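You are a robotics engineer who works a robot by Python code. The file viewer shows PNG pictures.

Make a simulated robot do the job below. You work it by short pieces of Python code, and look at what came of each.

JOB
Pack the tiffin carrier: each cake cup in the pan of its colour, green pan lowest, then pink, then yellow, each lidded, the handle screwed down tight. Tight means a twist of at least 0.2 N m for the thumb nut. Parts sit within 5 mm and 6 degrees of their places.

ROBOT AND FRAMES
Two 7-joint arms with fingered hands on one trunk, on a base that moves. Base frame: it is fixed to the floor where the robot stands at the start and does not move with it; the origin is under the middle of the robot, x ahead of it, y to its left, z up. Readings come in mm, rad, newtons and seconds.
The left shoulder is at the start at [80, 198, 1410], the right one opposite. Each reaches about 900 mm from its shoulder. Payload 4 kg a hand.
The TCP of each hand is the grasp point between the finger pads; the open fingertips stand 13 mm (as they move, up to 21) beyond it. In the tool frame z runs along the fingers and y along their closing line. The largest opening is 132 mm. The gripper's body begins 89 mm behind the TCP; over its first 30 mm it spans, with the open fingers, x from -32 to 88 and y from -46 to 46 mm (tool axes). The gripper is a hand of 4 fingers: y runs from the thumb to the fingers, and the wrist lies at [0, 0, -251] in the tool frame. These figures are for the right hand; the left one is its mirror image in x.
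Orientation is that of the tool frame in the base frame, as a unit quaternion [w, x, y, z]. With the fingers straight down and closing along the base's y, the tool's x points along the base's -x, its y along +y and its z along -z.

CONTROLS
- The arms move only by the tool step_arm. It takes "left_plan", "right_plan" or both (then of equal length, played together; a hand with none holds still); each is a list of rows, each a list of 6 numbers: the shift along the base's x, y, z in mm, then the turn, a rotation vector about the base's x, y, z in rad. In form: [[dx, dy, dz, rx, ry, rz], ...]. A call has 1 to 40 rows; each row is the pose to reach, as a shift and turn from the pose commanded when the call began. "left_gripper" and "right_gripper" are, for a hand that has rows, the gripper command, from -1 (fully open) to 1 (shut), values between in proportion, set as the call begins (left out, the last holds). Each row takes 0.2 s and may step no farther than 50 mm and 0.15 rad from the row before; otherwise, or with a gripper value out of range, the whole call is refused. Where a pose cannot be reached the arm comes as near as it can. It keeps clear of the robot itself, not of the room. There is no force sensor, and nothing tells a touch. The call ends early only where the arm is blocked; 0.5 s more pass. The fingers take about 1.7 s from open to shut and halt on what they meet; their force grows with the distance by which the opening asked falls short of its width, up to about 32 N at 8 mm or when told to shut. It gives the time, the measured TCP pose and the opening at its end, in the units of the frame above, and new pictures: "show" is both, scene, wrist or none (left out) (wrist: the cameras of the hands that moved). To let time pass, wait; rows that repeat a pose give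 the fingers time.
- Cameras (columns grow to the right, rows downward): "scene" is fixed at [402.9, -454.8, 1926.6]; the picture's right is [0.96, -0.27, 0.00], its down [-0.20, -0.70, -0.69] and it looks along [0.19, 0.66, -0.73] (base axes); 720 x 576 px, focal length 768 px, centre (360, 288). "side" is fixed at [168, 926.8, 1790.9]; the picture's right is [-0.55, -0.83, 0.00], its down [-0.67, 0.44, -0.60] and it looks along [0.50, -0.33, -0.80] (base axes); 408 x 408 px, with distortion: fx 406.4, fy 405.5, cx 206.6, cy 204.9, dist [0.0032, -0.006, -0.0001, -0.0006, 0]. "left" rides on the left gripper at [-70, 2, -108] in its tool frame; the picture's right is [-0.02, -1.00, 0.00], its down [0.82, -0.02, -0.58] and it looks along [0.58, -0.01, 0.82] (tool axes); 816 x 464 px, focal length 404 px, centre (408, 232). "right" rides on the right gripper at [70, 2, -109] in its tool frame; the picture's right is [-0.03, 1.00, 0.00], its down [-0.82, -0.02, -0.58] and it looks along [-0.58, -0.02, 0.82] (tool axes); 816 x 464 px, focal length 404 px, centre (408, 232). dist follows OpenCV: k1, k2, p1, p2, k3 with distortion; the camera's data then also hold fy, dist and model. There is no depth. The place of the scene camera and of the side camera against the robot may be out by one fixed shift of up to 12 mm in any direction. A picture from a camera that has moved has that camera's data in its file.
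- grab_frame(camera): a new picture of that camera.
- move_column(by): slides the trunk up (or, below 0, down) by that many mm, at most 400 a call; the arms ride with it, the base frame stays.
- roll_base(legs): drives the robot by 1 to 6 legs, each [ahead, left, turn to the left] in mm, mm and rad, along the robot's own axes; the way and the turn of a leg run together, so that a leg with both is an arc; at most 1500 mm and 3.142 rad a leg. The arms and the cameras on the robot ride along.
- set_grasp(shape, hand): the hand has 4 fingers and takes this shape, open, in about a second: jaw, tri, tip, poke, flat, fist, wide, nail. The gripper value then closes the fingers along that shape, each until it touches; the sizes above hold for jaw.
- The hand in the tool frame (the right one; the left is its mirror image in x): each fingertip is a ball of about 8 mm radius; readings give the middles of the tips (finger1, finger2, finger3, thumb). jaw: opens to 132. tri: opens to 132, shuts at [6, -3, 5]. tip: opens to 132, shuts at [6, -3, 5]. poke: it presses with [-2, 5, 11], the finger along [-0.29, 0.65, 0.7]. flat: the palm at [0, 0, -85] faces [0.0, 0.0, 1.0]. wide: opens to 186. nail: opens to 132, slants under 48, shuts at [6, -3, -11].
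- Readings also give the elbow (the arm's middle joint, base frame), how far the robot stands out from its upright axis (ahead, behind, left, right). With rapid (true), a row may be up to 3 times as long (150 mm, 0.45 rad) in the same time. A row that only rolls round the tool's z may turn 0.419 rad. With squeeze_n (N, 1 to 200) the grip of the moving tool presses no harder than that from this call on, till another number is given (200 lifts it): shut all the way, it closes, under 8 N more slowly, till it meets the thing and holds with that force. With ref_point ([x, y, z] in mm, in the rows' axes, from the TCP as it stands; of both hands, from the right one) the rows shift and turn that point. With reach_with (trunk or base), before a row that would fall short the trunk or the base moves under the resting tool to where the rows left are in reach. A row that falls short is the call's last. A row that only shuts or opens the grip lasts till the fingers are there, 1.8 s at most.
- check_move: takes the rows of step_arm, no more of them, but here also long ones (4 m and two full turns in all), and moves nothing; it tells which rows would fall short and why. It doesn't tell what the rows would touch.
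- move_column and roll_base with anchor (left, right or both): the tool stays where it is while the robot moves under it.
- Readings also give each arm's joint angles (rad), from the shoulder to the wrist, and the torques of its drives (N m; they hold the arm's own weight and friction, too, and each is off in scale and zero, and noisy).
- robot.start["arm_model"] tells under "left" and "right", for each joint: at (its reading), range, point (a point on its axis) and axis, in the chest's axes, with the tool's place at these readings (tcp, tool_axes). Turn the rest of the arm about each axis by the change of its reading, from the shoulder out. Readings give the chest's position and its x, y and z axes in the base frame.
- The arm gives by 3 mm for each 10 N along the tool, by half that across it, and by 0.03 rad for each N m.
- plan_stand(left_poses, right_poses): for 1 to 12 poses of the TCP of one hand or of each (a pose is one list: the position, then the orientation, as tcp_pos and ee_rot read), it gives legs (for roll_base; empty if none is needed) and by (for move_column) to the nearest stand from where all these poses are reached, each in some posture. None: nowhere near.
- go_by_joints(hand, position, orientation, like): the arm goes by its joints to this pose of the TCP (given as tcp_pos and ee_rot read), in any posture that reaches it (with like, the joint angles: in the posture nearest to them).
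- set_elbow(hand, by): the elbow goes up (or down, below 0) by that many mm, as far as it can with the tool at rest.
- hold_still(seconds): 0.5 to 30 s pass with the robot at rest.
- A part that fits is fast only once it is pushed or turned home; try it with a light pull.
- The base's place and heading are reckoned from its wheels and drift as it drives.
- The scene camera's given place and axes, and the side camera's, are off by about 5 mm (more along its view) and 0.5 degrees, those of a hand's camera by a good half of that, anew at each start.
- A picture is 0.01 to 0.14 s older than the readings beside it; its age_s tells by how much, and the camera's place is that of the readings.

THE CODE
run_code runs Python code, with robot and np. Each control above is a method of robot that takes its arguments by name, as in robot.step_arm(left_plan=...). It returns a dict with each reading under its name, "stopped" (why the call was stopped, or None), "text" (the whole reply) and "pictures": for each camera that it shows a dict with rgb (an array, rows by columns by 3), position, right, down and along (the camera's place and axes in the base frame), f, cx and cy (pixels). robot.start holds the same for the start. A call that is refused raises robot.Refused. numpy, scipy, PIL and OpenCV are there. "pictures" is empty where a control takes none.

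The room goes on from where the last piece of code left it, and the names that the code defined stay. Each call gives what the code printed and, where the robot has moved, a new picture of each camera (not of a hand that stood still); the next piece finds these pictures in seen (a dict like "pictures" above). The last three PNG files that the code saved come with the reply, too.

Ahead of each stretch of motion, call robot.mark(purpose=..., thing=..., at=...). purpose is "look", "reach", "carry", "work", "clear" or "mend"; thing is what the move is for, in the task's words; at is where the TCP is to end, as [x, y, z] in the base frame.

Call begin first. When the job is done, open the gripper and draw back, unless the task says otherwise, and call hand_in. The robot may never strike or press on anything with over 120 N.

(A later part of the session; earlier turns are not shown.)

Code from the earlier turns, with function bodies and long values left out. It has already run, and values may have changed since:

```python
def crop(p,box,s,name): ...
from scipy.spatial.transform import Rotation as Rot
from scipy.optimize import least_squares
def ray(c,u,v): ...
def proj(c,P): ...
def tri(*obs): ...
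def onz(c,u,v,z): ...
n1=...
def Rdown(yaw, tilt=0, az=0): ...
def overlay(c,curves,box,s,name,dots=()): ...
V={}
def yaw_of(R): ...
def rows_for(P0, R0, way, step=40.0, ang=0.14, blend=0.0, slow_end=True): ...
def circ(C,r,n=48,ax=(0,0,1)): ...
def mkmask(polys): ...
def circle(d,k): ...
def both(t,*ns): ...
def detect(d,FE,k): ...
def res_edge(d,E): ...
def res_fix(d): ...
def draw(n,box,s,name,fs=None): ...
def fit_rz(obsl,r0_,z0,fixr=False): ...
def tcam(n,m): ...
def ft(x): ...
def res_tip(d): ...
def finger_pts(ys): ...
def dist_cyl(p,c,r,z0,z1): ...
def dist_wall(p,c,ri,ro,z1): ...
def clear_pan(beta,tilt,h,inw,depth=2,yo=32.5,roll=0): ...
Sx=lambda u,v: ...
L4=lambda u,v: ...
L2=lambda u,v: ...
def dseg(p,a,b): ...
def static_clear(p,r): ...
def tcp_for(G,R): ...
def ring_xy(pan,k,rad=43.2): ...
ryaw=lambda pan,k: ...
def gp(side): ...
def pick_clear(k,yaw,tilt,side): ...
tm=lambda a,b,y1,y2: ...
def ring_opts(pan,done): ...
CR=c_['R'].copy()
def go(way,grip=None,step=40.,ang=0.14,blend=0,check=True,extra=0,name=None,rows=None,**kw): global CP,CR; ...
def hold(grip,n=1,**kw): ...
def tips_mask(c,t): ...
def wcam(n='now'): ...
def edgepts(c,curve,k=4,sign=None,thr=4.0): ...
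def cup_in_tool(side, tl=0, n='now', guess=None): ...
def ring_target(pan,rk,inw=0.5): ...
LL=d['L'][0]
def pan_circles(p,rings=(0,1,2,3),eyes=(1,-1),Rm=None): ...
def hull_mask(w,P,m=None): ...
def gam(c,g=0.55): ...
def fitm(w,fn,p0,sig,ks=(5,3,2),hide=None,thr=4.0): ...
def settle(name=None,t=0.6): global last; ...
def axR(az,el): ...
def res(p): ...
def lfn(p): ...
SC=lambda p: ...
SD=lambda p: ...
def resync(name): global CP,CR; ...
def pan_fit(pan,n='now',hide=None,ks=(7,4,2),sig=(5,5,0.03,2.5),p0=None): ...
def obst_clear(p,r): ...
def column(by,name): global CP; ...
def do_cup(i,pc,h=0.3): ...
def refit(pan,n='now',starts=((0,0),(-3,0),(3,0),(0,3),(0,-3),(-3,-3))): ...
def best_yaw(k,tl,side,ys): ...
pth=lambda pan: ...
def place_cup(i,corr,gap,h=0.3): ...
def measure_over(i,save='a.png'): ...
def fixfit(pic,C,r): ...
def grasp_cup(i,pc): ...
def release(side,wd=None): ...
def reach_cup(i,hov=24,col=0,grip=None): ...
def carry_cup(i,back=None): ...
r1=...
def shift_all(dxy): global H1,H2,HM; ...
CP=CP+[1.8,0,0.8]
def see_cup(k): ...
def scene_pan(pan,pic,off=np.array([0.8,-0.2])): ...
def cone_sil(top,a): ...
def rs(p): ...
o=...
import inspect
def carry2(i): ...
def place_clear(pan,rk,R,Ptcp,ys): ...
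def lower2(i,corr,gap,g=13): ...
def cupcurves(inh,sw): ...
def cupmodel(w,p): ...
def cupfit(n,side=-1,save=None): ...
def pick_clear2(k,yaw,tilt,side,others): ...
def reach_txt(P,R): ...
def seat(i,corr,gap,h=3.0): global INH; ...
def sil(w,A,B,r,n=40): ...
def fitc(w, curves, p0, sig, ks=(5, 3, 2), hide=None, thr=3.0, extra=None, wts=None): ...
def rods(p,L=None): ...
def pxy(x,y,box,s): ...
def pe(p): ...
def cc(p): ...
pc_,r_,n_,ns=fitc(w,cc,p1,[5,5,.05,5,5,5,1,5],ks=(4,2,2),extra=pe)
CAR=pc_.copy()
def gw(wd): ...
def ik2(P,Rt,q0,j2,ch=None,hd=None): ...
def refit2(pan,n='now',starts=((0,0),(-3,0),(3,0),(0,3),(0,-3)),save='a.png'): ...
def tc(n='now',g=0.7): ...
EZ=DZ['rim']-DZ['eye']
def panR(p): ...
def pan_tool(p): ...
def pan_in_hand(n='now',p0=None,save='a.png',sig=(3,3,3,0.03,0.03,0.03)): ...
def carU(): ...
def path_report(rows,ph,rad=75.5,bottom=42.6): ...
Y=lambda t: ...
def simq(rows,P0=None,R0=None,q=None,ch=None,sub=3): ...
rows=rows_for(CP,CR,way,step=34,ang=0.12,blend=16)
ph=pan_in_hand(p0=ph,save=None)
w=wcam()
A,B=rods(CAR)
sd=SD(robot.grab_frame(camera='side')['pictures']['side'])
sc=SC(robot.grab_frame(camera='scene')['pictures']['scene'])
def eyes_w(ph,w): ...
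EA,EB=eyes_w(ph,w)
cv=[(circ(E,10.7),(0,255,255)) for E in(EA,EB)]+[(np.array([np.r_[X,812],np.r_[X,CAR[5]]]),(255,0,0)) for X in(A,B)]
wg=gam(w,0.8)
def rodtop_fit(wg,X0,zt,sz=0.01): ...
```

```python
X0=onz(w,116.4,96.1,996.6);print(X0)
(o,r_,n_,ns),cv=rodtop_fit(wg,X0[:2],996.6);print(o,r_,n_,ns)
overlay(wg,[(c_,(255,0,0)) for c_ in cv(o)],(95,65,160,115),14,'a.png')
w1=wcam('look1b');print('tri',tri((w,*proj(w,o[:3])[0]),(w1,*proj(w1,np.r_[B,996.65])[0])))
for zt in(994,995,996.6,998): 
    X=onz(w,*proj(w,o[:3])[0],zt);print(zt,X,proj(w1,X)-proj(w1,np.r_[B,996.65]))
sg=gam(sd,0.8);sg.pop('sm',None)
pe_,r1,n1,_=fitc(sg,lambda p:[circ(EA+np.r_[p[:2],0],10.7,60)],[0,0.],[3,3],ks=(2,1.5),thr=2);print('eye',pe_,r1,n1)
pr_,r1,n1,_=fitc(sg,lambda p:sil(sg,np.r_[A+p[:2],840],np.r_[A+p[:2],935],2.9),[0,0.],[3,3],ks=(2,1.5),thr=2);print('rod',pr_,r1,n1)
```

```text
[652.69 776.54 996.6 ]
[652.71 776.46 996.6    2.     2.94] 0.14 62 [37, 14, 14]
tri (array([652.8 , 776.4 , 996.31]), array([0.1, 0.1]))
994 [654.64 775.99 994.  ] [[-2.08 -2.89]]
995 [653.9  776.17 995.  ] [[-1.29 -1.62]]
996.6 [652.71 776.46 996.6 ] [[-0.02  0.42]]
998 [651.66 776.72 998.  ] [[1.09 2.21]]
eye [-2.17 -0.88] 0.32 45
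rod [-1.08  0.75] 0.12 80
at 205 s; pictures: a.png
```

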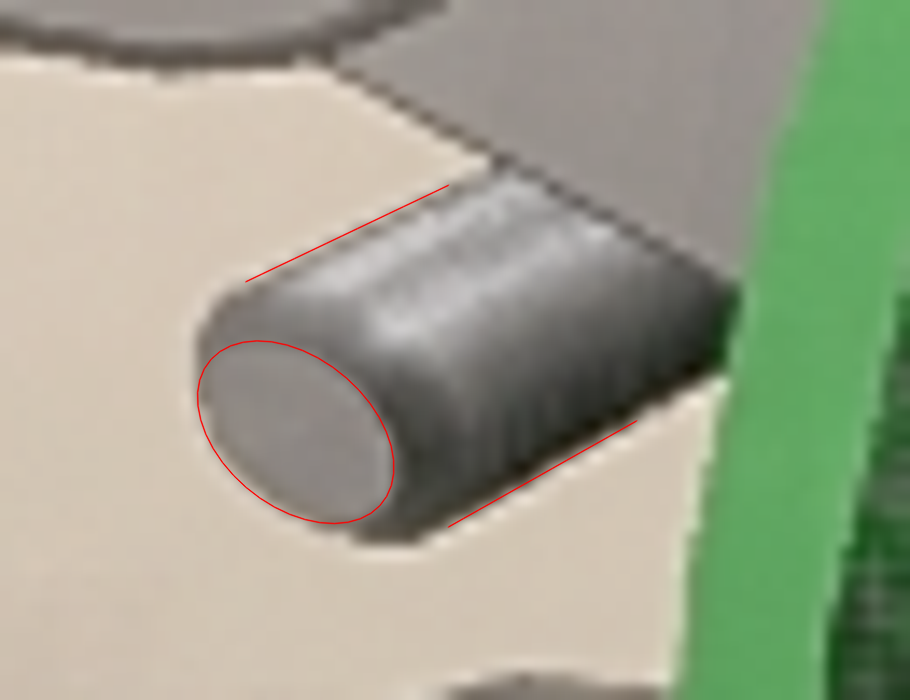

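```python
CAR[2]=np.radians(109.68);u,n=carU();CAR[:2]=np.array([652.75,776.4])+LL*u;CAR[5]=996.4;A,B=rods(CAR)
def align(EA,EB,A,B,k=0.5):
    w=wcam();eP=V['now']['P0']-CP;eR=Rot.from_matrix(V['now']['R0']@CR.T).as_rotvec()
    dth=np.arctan2(*(A-B)[::-1])-np.arctan2(*(EA-EB)[1::-1]);dxy=0.5*(A+B)-0.5*(EA+EB)[:2]
    print('  need',dxy,round(np.degrees(dth),2),'err',eP,eR*1000)
    return dxy+k*eP[:2],dth+k*eR[2],eP
dxy,dth,eP=align(EA,EB,A,B);ze=0.5*(EA+EB)[2];dz=CAR[5]-1.0-ze+0.5*eP[2];print(dxy,dth,dz)
rows=[[float(v) for v in np.r_[dxy*a,z,0,0,dth*a]] for a,z in((0.55,-1),(0.95,-2),(1,-3.5),(1,-7),(1,-11),(1,dz))]
go(None,rows=rows,name='g_on');settle()
ph2=pan_in_hand(p0=ph,save=None);w=wcam();print(V['now']['tq']-V['g_pre']['tq'])
overlay(gam(w,0.8),[],(20,0,180,110),6,'a.png');overlay(gam(w,0.8),[],(545,270,645,350),10,'b.png')
```

```text
need [21.35 11.17] -0.2 err [ 0.48 -1.88 -0.5 ] [0.89 5.06 5.11]
[21.59 10.23] -0.000924208703179997 -15.145337996407534
g_on t 206.7 n 6 cmd [620.  865.7 996.9] err [-0.7  1.5 -0.7] [ 1.  5. -2.] w 138.6 q [1.52, 0.44, 0.65, 0.74, 0.85, -2.31, -0.64] chest z 1403.9
  settled t 206.7 moved [0. 0. 0.] err [-0.7  1.5 -0.7] [ 1.  5. -2.] w 138.6
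  pan in hand [ 0.51  0.64 -8.  ] [122.24   0.08   0.24] 0.26 165
[-0.3   1.55 -0.65 -0.4   0.01  0.01 -0.02]
at 207 s; pictures: scene, left, side, a.png, b.png
```

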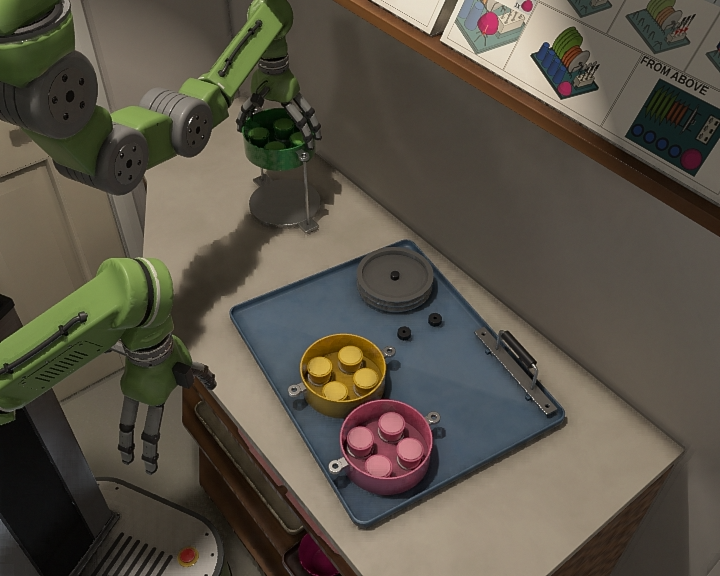

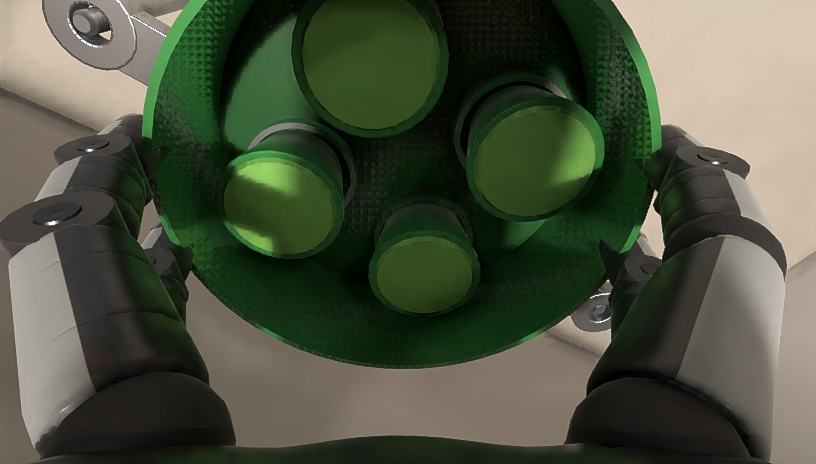

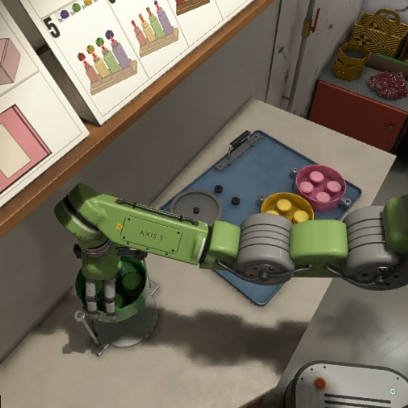

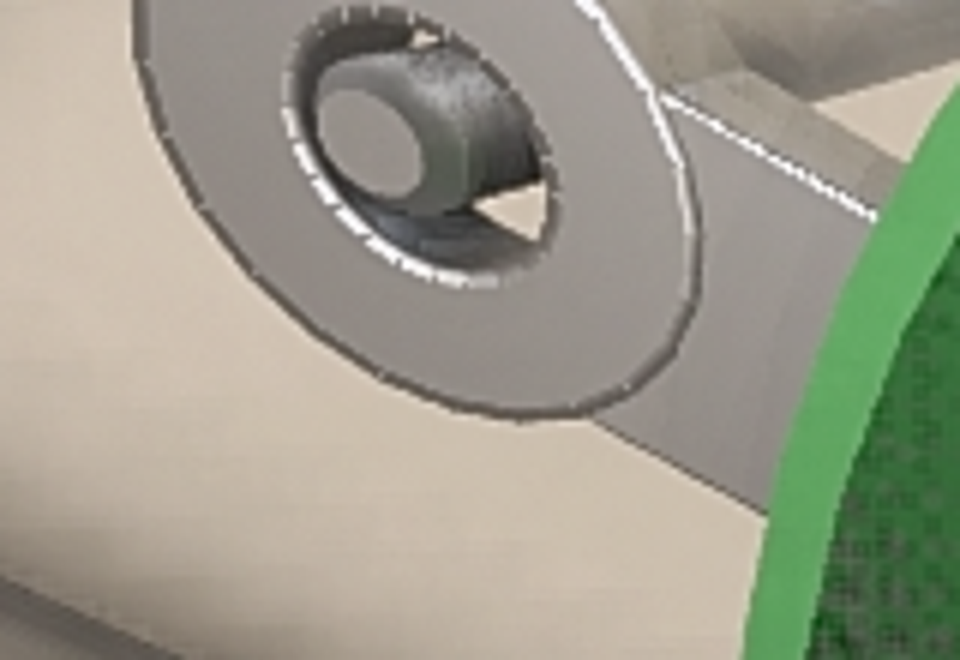

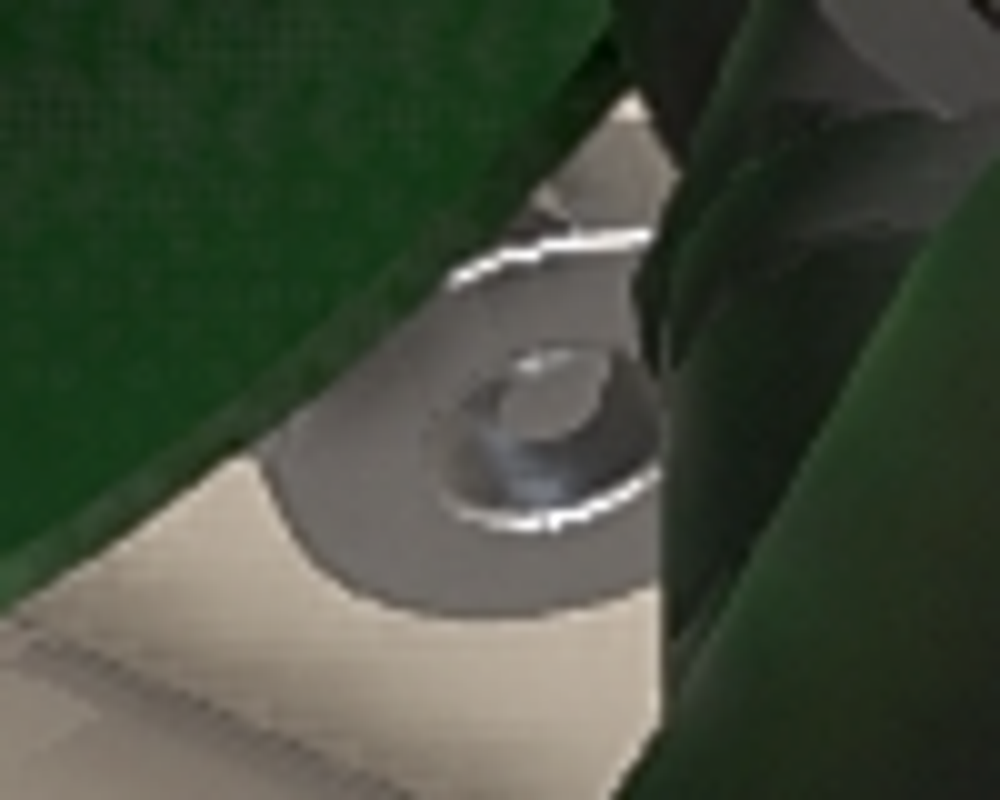

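```python
def rods_from(w,uvA,uvB,z0=996.4):
    def f(p):
        A_,B_=rods(p);return np.r_[(proj(w,np.array([np.r_[A_,p[3]],np.r_[B_,p[3]]]))-np.array([uvA,uvB])).ravel()/0.4,(p[3]-z0)/1.5]
    s=least_squares(f,np.r_[CAR[:3],z0]);print('  rods',s.x[:2],round(np.degrees(s.x[2]),2),round(s.x[3],1),s.fun);return s.x
pr=rods_from(w,(600.3,309.5),(81.7,23.8));EA,EB=eyes_w(ph2,w);A1,B1=rods(pr);print(A1-EA[:2],B1-EB[:2],EA[2],EB[2])
dxy,dth,eP=align(EA,EB,A1,B1,0.7);print(dxy,dth, CP[:2]+dxy)
dz=854.5-CP[2]
rows=[[float(v) for v in np.r_[dxy*a,z,0,0,dth*a]] for a,z in((0.7,-10),(1,-30),(1,-54),(1,-78),(1,-102),(1,dz+20),(1,dz+9),(1,dz+3),(1,dz))]
print(robot.check_move(left_plan=rows)['text'][:200])
```

```text
rods [619.97 865.73] 109.98 995.5 [ 0.03  0.04 -0.02 -0.   -0.6 ]
[-1.13 -1.83] [ 0.76 -1.16] 995.4471485650574 994.2665594510133
  need [-0.18 -1.49] 0.61 err [-0.72  1.53 -0.69] [ 1.27  4.83 -2.11]
[-0.69 -0.43] 0.009191987245500704 [619.36 865.23]
every row is in reach
left fingertips at the last pose, as now bent (base frame): [[671.0, 803.0, 852.0], [693.0, 831.0, 853.0], [569.0, 927.0, 852.0], [546.0, 898.0, 852.0]]
at 207 s; pictures: scene, side
```

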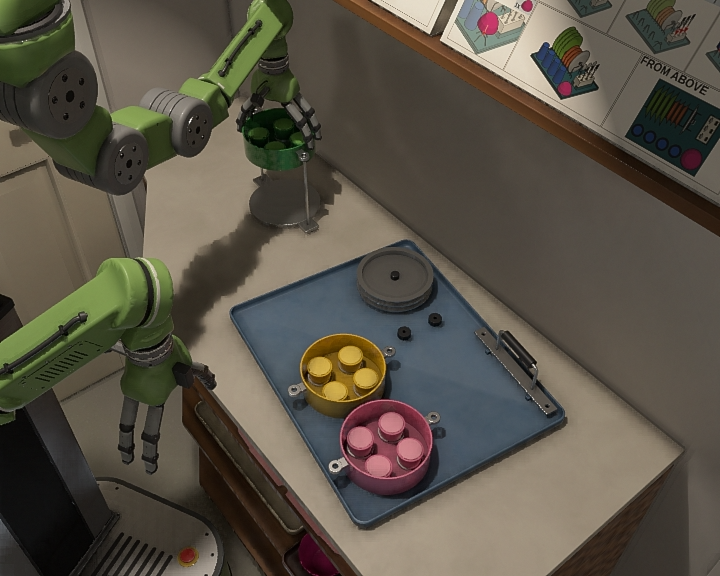

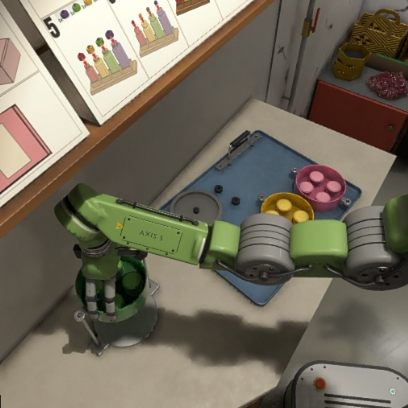

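```python
go(None,rows=rows,name='g_down');settle()
ph3=pan_in_hand(p0=ph2,save=None);w=wcam();print(V['now']['tq'],V['g_on']['tq']);EA,EB=eyes_w(ph3,w);print(EA,EB,'bottom',0.5*(EA+EB)[2]+EZ-50.9)
cv=[(c_,(255,0,0)) for X in(A1,B1) for c_ in sil(w,np.r_[X,850],np.r_[X,900],2.94)]
overlay(gam(w,0.8),cv,(0,0,816,464),2,'a.png')
sc=SC(robot.grab_frame(camera='scene')['pictures']['scene']);crop(gam(sc,0.8),(235,130,335,245),8,'b.png')
```

```text
g_down t 209.0 n 9 cmd [619.4 865.2 854.5] err [1.1 1.3 0.7] [-1.  3. -3.] w 138.8 q [1.52, 0.6, 0.24, 0.62, 0.54, -1.75, -0.94] chest z 1404.1
  settled t 209.0 moved [0. 0. 0.] err [1.1 1.3 0.7] [-1.  3. -3.] w 138.8
  pan in hand [ 0.62  0.88 -8.12] [122.14   0.02  -0.18] 0.32 152
[ 0.31 12.83 13.54  7.61  0.08 -0.17  0.08] [-0.33 13.98 15.27  9.08 -0.04  0.04 -0.01]
[589.47 954.77 853.87] [653.46 778.16 854.12] bottom 812.4005565503453
at 209 s; pictures: scene, left, side, a.png, b.png
```

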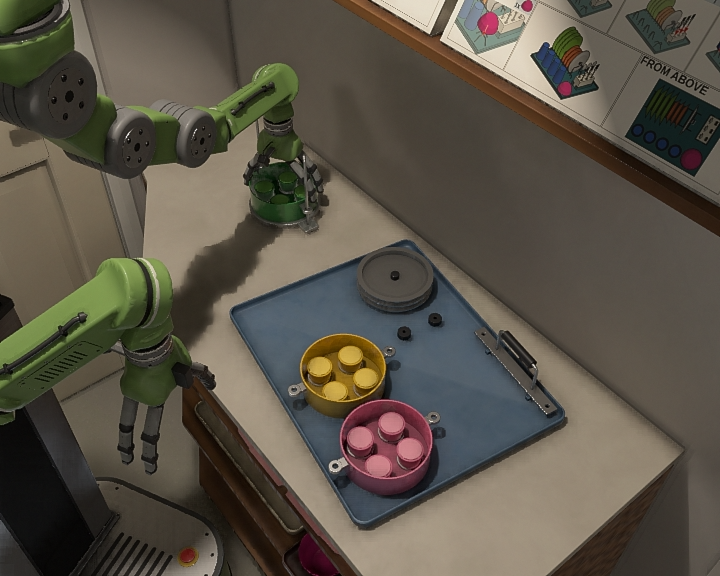

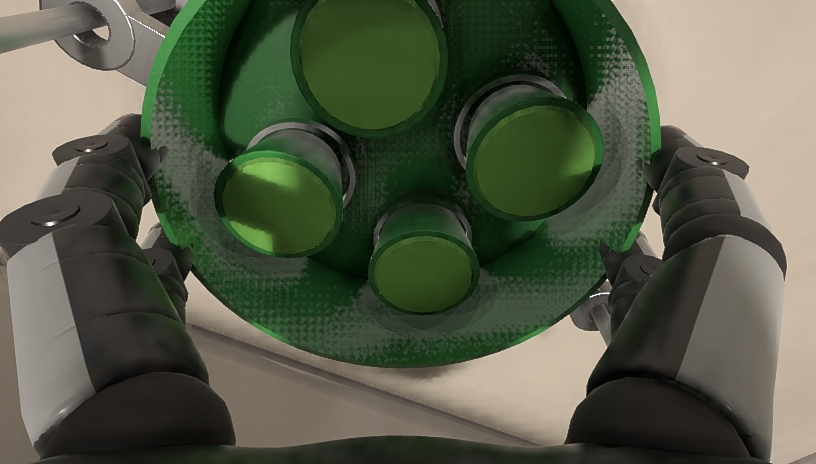

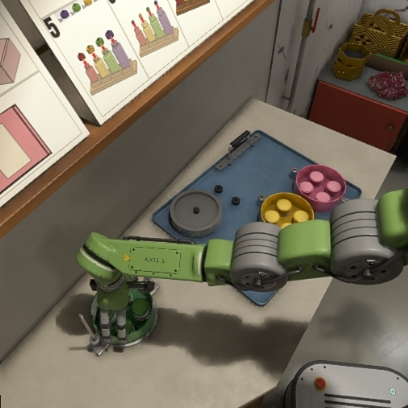

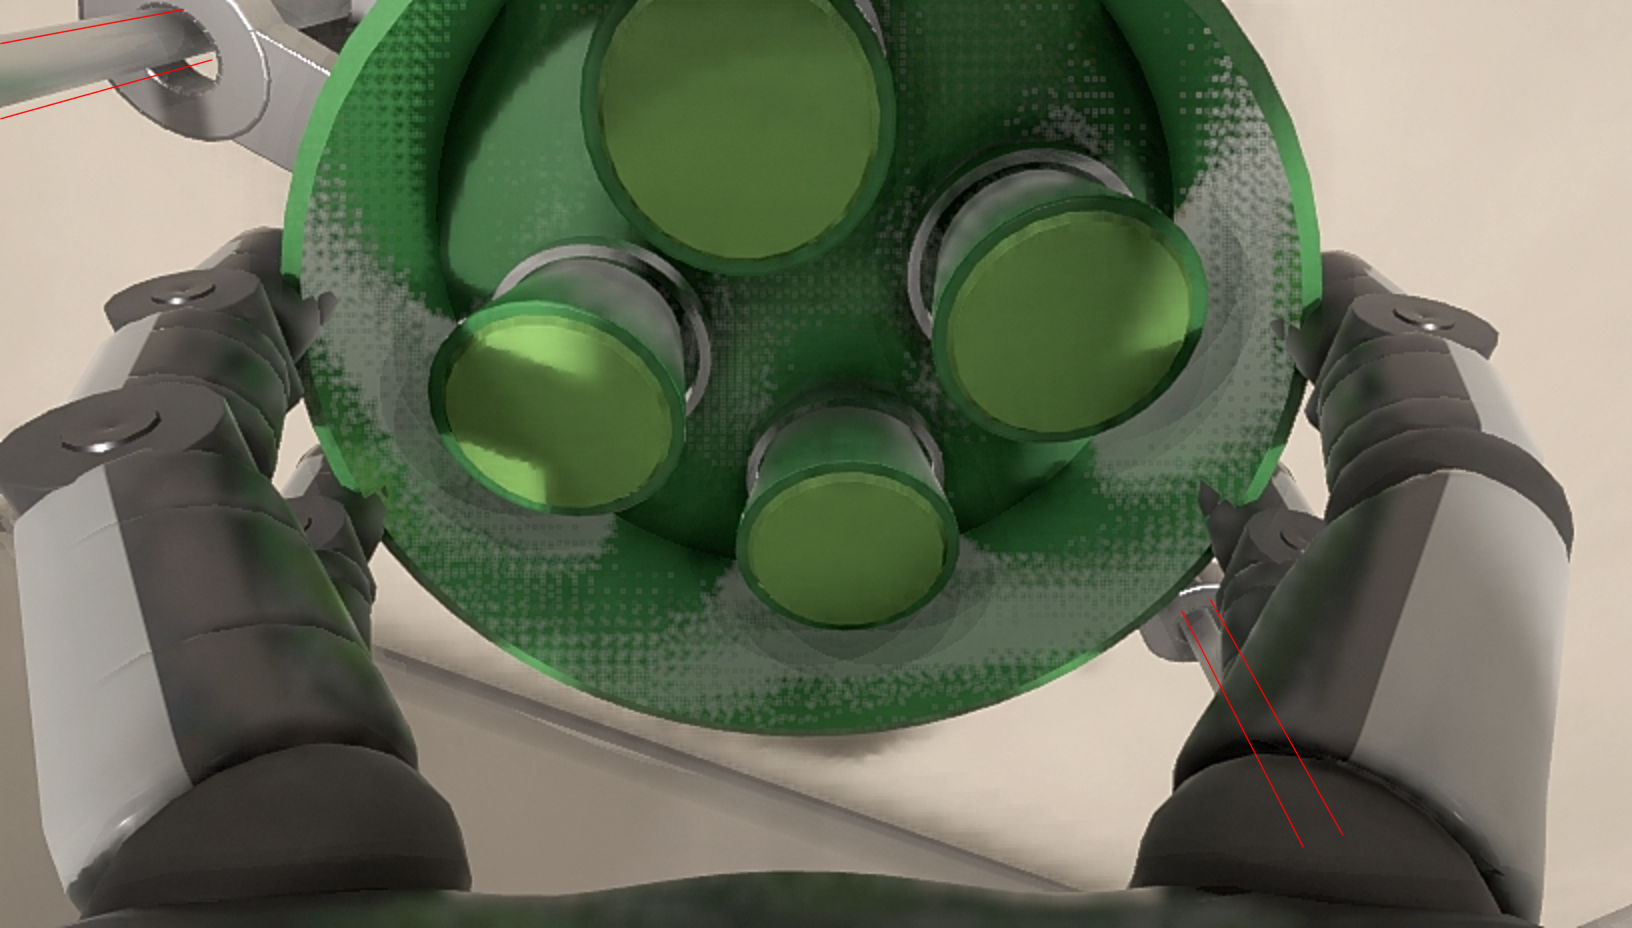

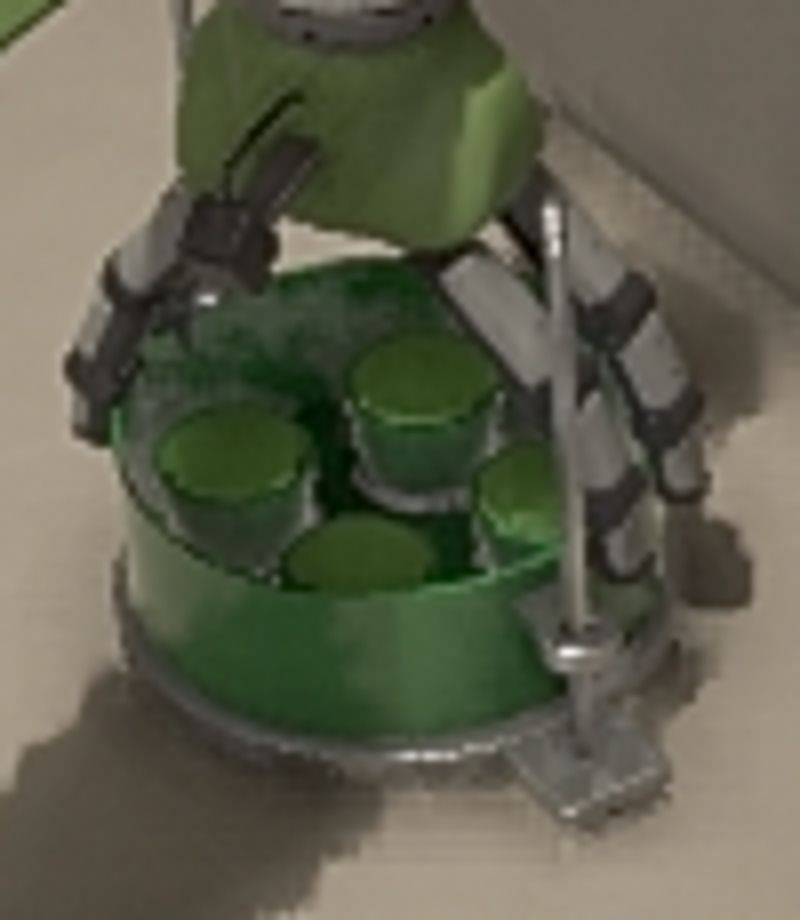

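```python
robot.mark(purpose='clear',thing='green pan',at=list(CP+[0,0,170]))
hold(gw(164),name='g_rel');settle();print(V['now']['tips'])
ph4=pan_in_hand(p0=ph3,save=None);w=wcam();EA,EB=eyes_w(ph4,w);print(EA,EB,'rim',w['P']+w['R']@ph4[:3]);GP=w['P']+w['R']@ph4[:3]
crop(gam(wcam('Y3_hov'),0.7),(360,275,560,425),6,'a.png')
crop(gam(wcam('G4_re'),0.7),(440,220,800,410),4,'b.png')
print([k for k in V if not k.startswith('v')])
```

```text
g_rel t 210.5 n 1 cmd [619.4 865.2 854.5] err [ 1.1  1.4 -1.8] [ 2.  5. -3.] w 165.5 q [1.52, 0.6, 0.23, 0.61, 0.53, -1.74, -0.94] chest z 1404.0
  settled t 210.5 moved [0. 0. 0.] err [ 1.1  1.4 -1.8] [ 2.  5. -3.] w 165.5
[[-18.2  90.5  -6.1]
 [ 17.9  90.7  -5.2]
 [ 18.4 -90.8  -6.1]
 [-19.8 -90.2  -5.3]]
  pan in hand [ 1.07  0.78 -9.95] [122.03  -0.25  -0.1 ] 0.32 176
[589.52 955.2  853.25] [653.95 778.75 853.47] rim [621.76 866.99 862.67]
['l0', 'l1', 'r1', 's1', 'd1', 'l2', 'l3', 'l4', 'tl1', 'tl4', 'g1h', 'now', 'g1c', 'G1_over', 'tmp', 'G1_rel', 'G2_hov', 'G2_grip', 'G2_over', 'G2_rel', 'Y1_hov', 's2', 'd2', 'Y1_grip', 'Y1_over', 're1', 're2', 'F_hov', 'F_grip', 'F_up', 'F_tilt', 'F_rel', 'G2_b', 'P1_hov', 'P1_grip', 'P1_over', 'G3_hov', 'G3_grip', 'G3_over', 'Y2_hov', 'Y2_grip', 'Y2_over', 'P3_hov', 'P3_grip', 'P3_over', 'Y4_hov', 'Y4_grip', 'Y4_up', 'Y4_back', 'Y4_over', 'P4_hov', 'P4_grip', 'P4_over', 'G4_hov', 'G4_grip', 'G4_over', 'G4_out', 'G4_tilt', 'G4_rel', 'G4_re', 'G4_high', 'P2_hov', 'P2_grip', 'P2_high', 'P2_in', 'Y3_hov', 'Y3_grip', 'Y3_high', 'Y3_in', 'up1', 'col2', 'look1', 'look1b', 'g_hov', 'blk', 'elb', 'g_at', 'g_grip', 'g_lift', 'g_pre', 'g_on', 'g_down', 'g_rel']
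at 210 s; pictures: scene, left, side, a.png, b.png
```

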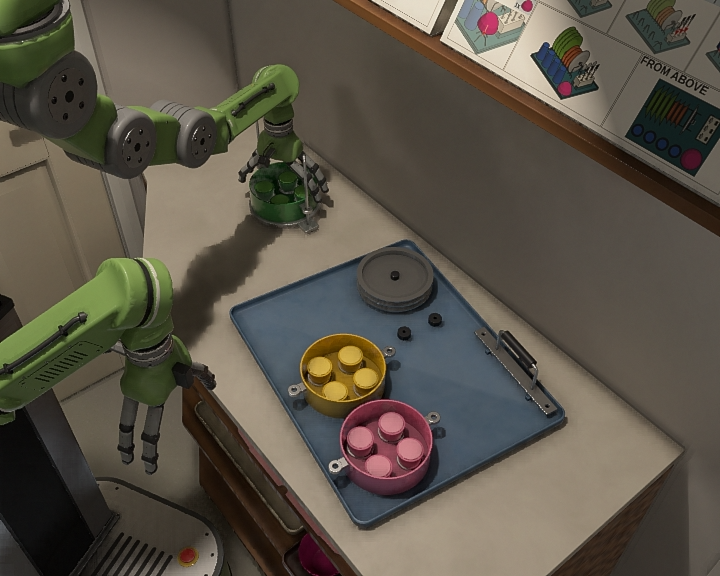

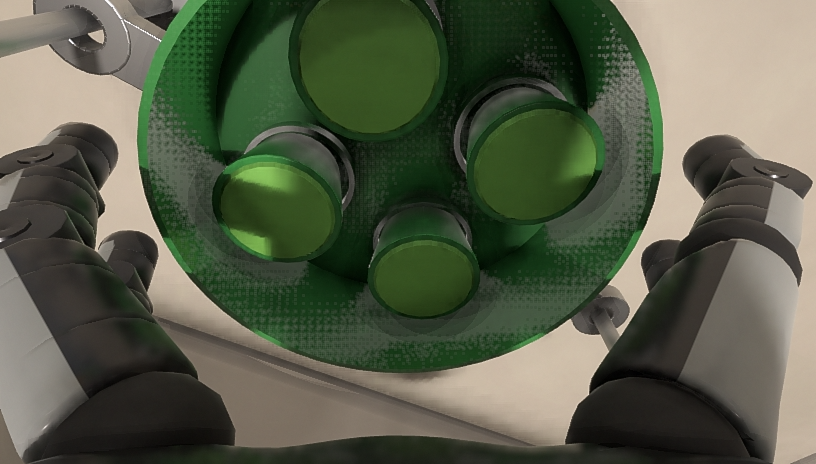

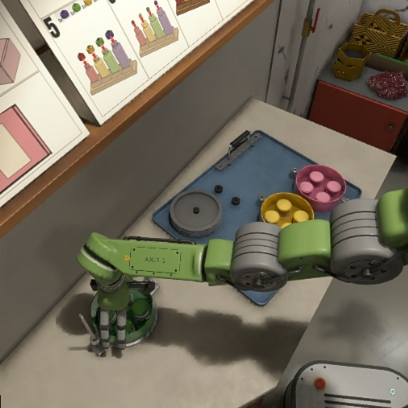

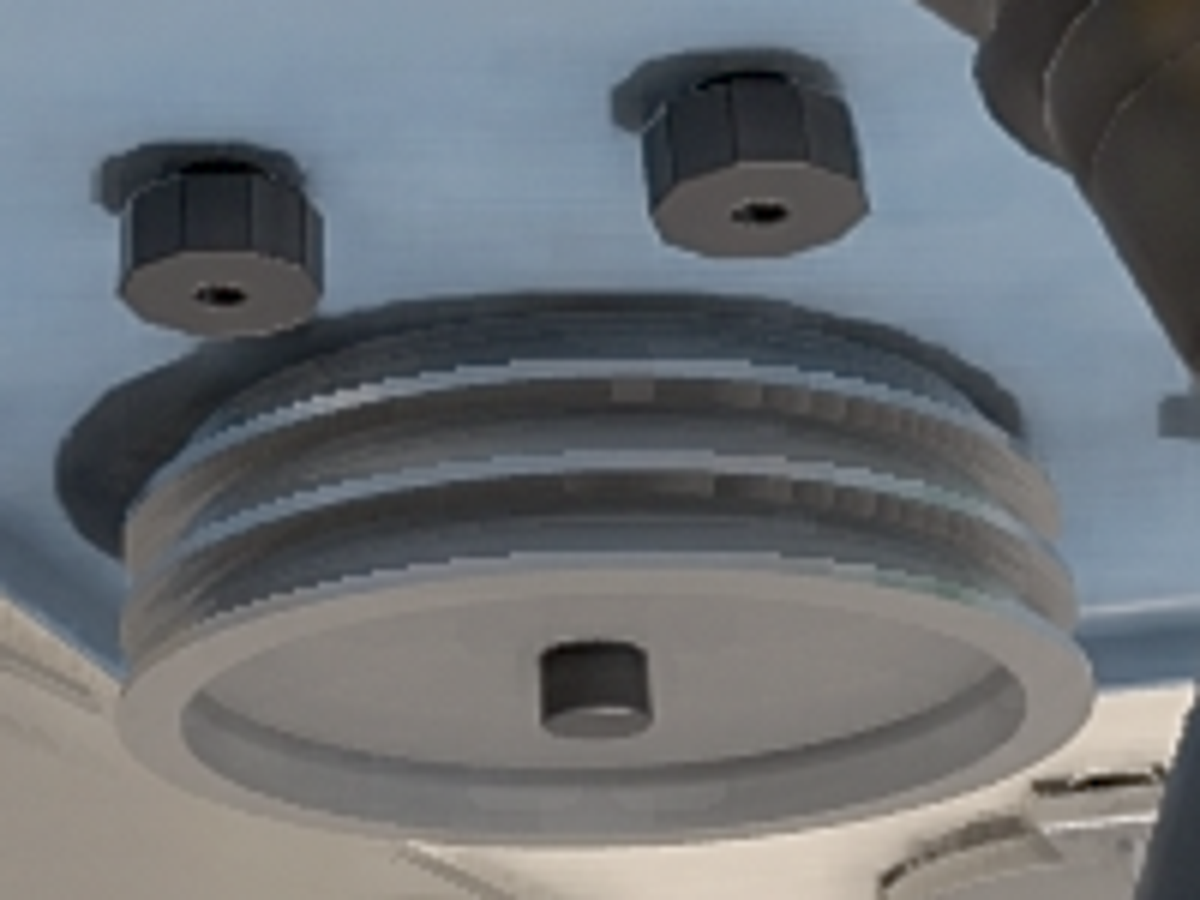

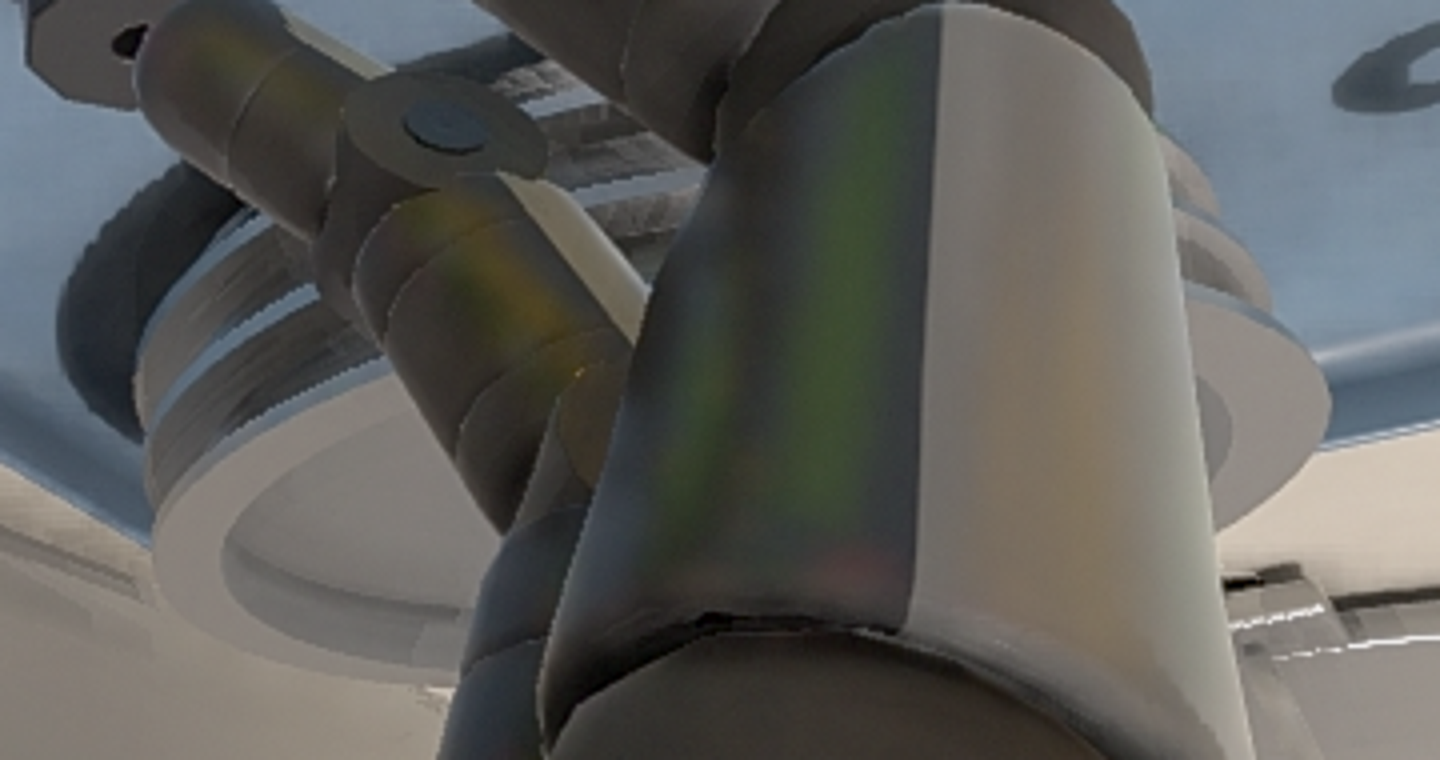

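```python
w=gam(wcam('Y3_hov'),0.7);w.pop('sm');w.pop('mask')
p,r_,n_=fitm(w,lambda p:[(p[:3],p[3]),(p[:3],p[4])],[776.4,549.7,845.1,75.9,65.8],[3,3,1,0.3,0.3],ks=(4,2,2),thr=2);print(p,r_,n_)
cv=[(circ(p[:3],p[3]),(255,0,0)),(circ(p[:3]-[0,0,13.2],p[3]),(255,0,0)),(circ(p[:3]-[0,0,13.2],70),(0,255,0)),(circ(p[:3]-[0,0,39.6],70),(0,255,255))]
overlay(w,cv,(360,315,560,425),8,'a.png')
sc=SC(robot.grab_frame(camera='scene')['pictures']['scene']);crop(gam(sc,0.8),(330,225,470,345),8,'b.png')
for uv in((408,240),(229,311),(362,529),(567,419)): print(onz(sc,*uv,812))
```

```text
[776.07 550.62 844.76  75.85  65.75] 0.12 228
[844.55 668.91 812.  ]
[444.23 571.89 812.  ]
[565.38  67.88 812.  ]
[962.55 163.43 812.  ]
at 210 s; pictures: a.png, b.png
```

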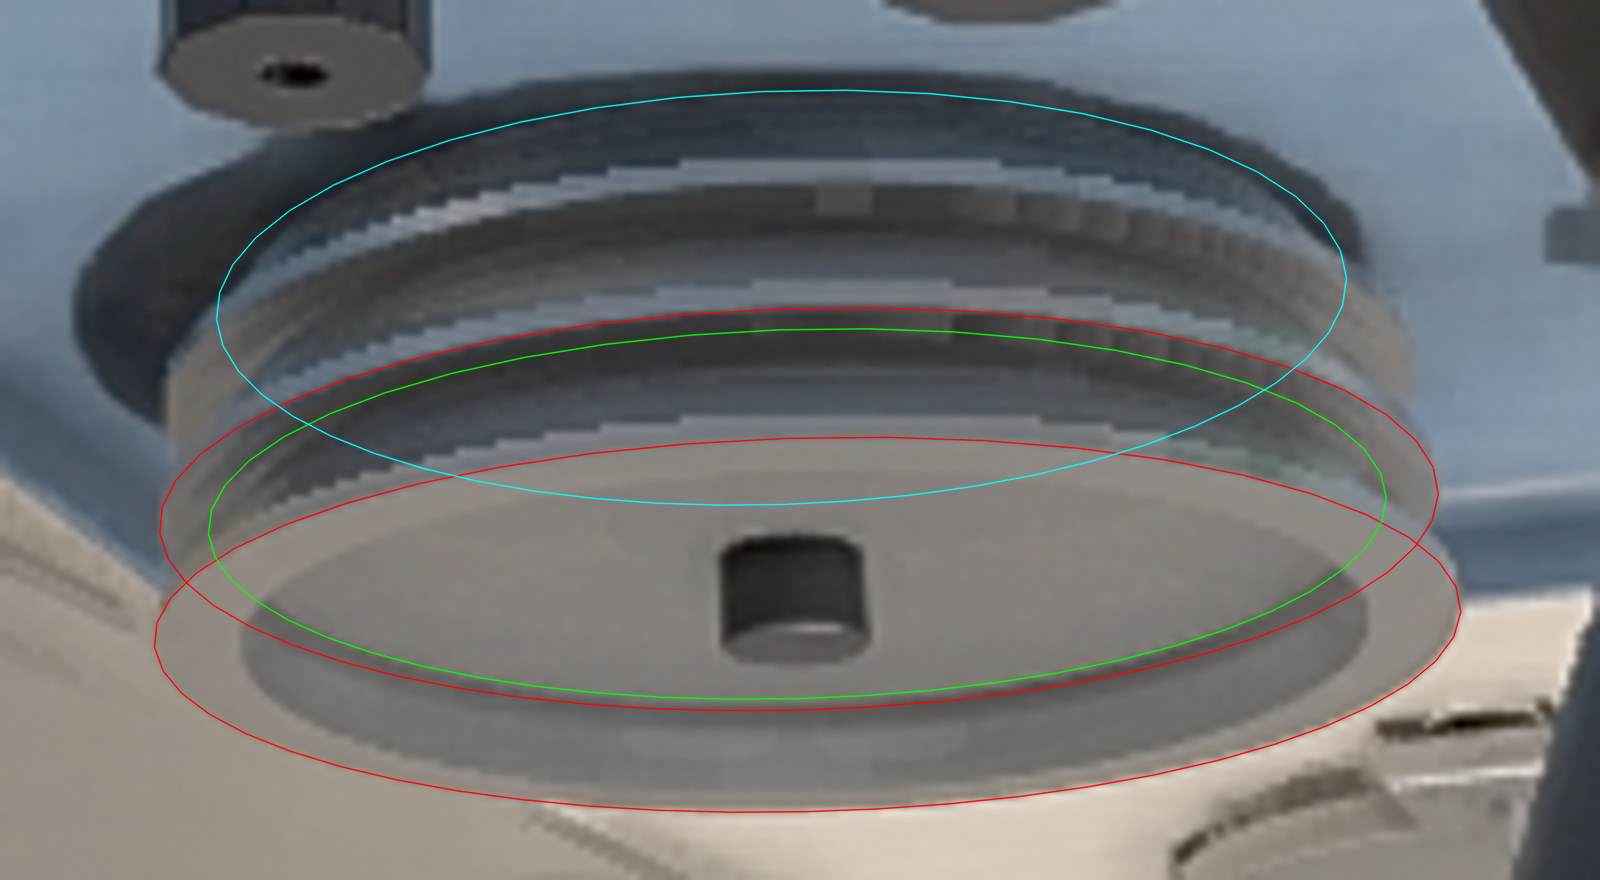

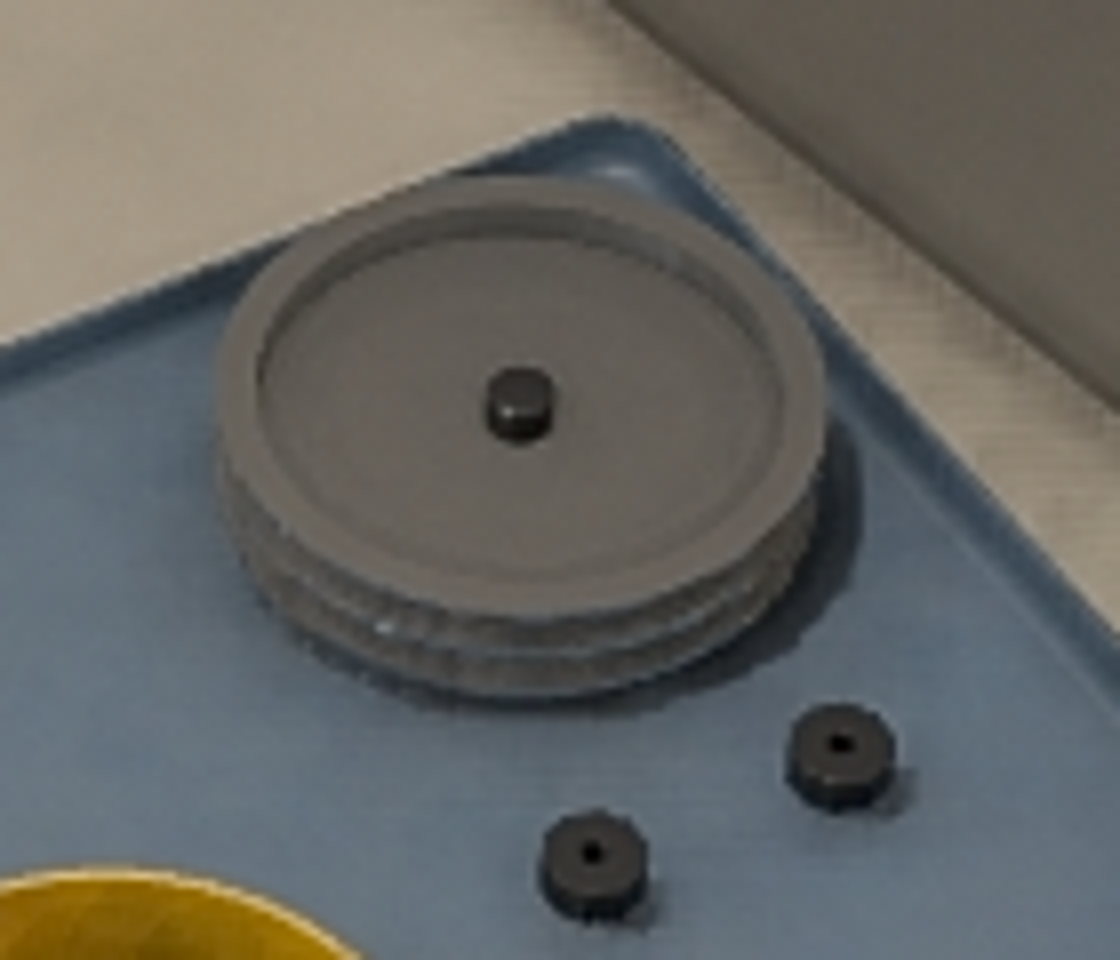

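```python
CAR[:2]=[620.8,865.5];CAR[2]=np.radians(109.85);CAR[5]=996.2
def hand_pts(ys,shape='wide'):
    out=[]
    if shape=='wide':
        for j,(sx,sy) in enumerate([(-1,1),(1,1),(1,-1),(-1,-1)]):
            y=ys[j];zt=5-0.65*max(y-74,0);T=np.array([y,zt]);Bs=np.array([36,-90.]);M=0.5*(T+Bs)+[np.interp(y,[60,74,101],[12,9,3]),0]
            for a,b,r in((T,M,9),(M,Bs,11.5)):
                for t in np.linspace(0,1,12): p=a+t*(b-a);out.append([sx*18.2,sy*p[0],p[1],r])
    else: out=[list(x[:4]) for x in finger_pts(ys)]
    for x in(-18,0,18):
        for y in(-32,-16,0,16,32):
            for z in(-100,-120,-140,-160): out.append([x,y,z,16])
    for x,z in((-72,-112),(-76,-125),(-55,-135),(-40,-150)): out.append([x,2,z,18])
    return np.array(out,float)
def rod_clear(rows,H,held=None,P0=None,R0=None,sub=4,verbose=True):
    P0=CP if P0 is None else P0;R0=CR if R0 is None else R0;A,B=rods(CAR);prev=np.zeros(6);o=[]
    for r_ in rows:
        m=1e9
        for t in np.linspace(0,1,sub+1)[1:]:
            rr=prev+t*(np.array(r_)-prev);R=Rot.from_rotvec(rr[3:]).as_matrix()@R0;P=P0+rr[:3]
            HH=H if held is None else np.r_[H,held];p=HH[:,:3]@R.T+P
            for X in(A,B): m=min(m,(dist_cyl(p,X,3,800,CAR[5])-HH[:,3]).min())
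        prev=np.array(r_);o.append(round(m))
    if verbose: print('  rod clearance',o)
    return min(o)
LID=np.array([776.6,549.8]);RLID=Rdown(148.5)
def to_lid_rows(zh):
    y0=yaw_of(CR);Y=lambda t:Rdown(y0+t*(148.5-y0));C=CP[:2];L=lambda t:C+t*(LID-C)
    way=[(np.r_[C,985],CR),(np.r_[L(0.07),1014],Y(0.02)),(np.r_[L(0.3),1018],Y(0.35)),(np.r_[L(0.58),1006],Y(0.7)),(np.r_[L(0.95),zh+35],Y(0.98)),(np.r_[LID,zh],Y(1))]
    return rows_for(CP,CR,way,step=44,ang=0.14,blend=10)
rows=to_lid_rows(872);rod_clear(rows,hand_pts([91]*4));print(simq(rows)[::2]);print(robot.check_move(left_plan=rows)['text'][:200])
```

```text
rod clearance [19, 19, 19, 18, 32, 52, 68, 74, 63, 61, 65, 80, 103, 121, 135, 156, 179, 193]
[[ 1.52  0.54  0.32  0.66  0.59 -1.86 -0.88]
 [ 1.52  0.45  0.58  0.73  0.77 -2.19 -0.71]
 [ 1.45  0.36  0.8   0.7   0.89 -2.37 -0.39]
 [ 1.38  0.29  0.91  0.66  0.89 -2.37 -0.04]
 [ 1.3   0.24  0.99  0.62  0.87 -2.35  0.3 ]
 [ 1.21  0.2   1.05  0.58  0.84 -2.3   0.63]
 [ 1.11  0.2   1.06  0.53  0.79 -2.23  0.95]
 [ 0.98  0.25  0.92  0.48  0.68 -2.03  1.2 ]
 [ 0.87  0.41  0.68  0.39  0.55 -1.78  1.4 ]]
every row is in reach
left fingertips at the last pose, as now bent (base frame): [[840.0, 618.0, 877.0], [809.0, 637.0, 877.0], [714.0, 482.0, 877.0], [746.0, 463.0, 876.0]]
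at 210 s; pictures: scene, side
```

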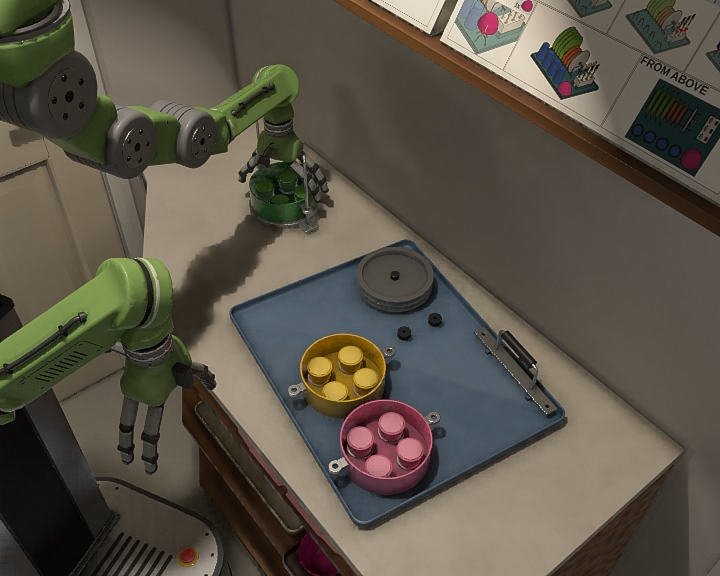

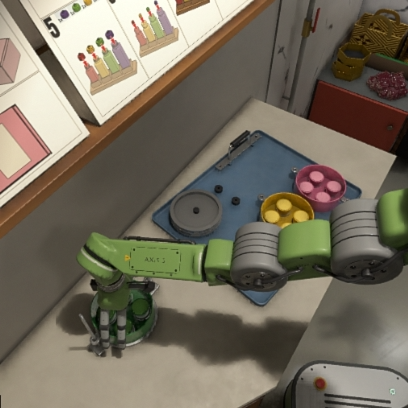

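```python
robot.mark(purpose='reach',thing='lid',at=[776.6,549.8,843.])
go(None,rows=rows,grip=gw(166),name='L1_hov');settle()
def lidc(p):
    Rm=Rot.from_rotvec([p[3],p[4],0]).as_matrix();return [(p[:3],75.85,Rm),(p[:3],65.75,Rm),(p[:3]+Rm[:,2]*1.0,8.6,Rm)]
def lid_in_hand(n='now',p0=None,save='a.png',sig=(3,3,2,0.02,0.02),starts=((0,0,0),(0,0,2),(0,0,-2),(2,0,0),(-2,0,0))):
    t=tc(n,0.8);p0=np.array([0,0,-2,0,0.]) if p0 is None else np.array(p0,float)
    o=[fitm(t,lidc,p0+np.r_[s_,0,0],sig,ks=(7,4,2,2),thr=2.0) for s_ in starts]
    p,r_,n_=max(o,key=lambda x:x[2]);w=wcam(n);Pw=w['P']+w['R']@p[:3];nz=w['R']@Rot.from_rotvec([p[3],p[4],0]).as_matrix()[:,2]
    print('  lid in hand',p[:3],np.round(np.degrees(p[3:]),2),r_,n_,'world',Pw,'tilt',np.round(np.degrees(nz[:2]),2))
    if save: overlay(t,[(circ(c_[0],c_[1],ax=c_[2][:,2]),(255,0,0)) for c_ in lidc(p)],(0,0,816,464),2,save)
    return p,Pw
def in_tool(X,n='now'): w=wcam(n);return w['R'].T@(np.array(X,float)-w['P'])
pl,Pw=lid_in_hand(p0=np.r_[in_tool(np.r_[LID,845]),0,0])
```

```text
L1_hov t 214.5 n 18 cmd [776.6 549.8 872. ] err [-0.6 -2.8 -3.6] [-1.  9.  4.] w 164.8 q [0.85, 0.43, 0.62, 0.38, 0.53, -1.73, 1.41] chest z 1403.6
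  settled t 214.5 moved [0. 0. 0.] err [-0.6 -2.8 -3.6] [-1.  9.  4.] w 164.8
  lid in hand [ 1.1   2.36 22.75] [-0.24 -0.38] 0.14 233 world [776.04 549.6  845.6 ] tilt [-0.05 -0.02]
at 215 s; pictures: scene, left, side, a.png
```

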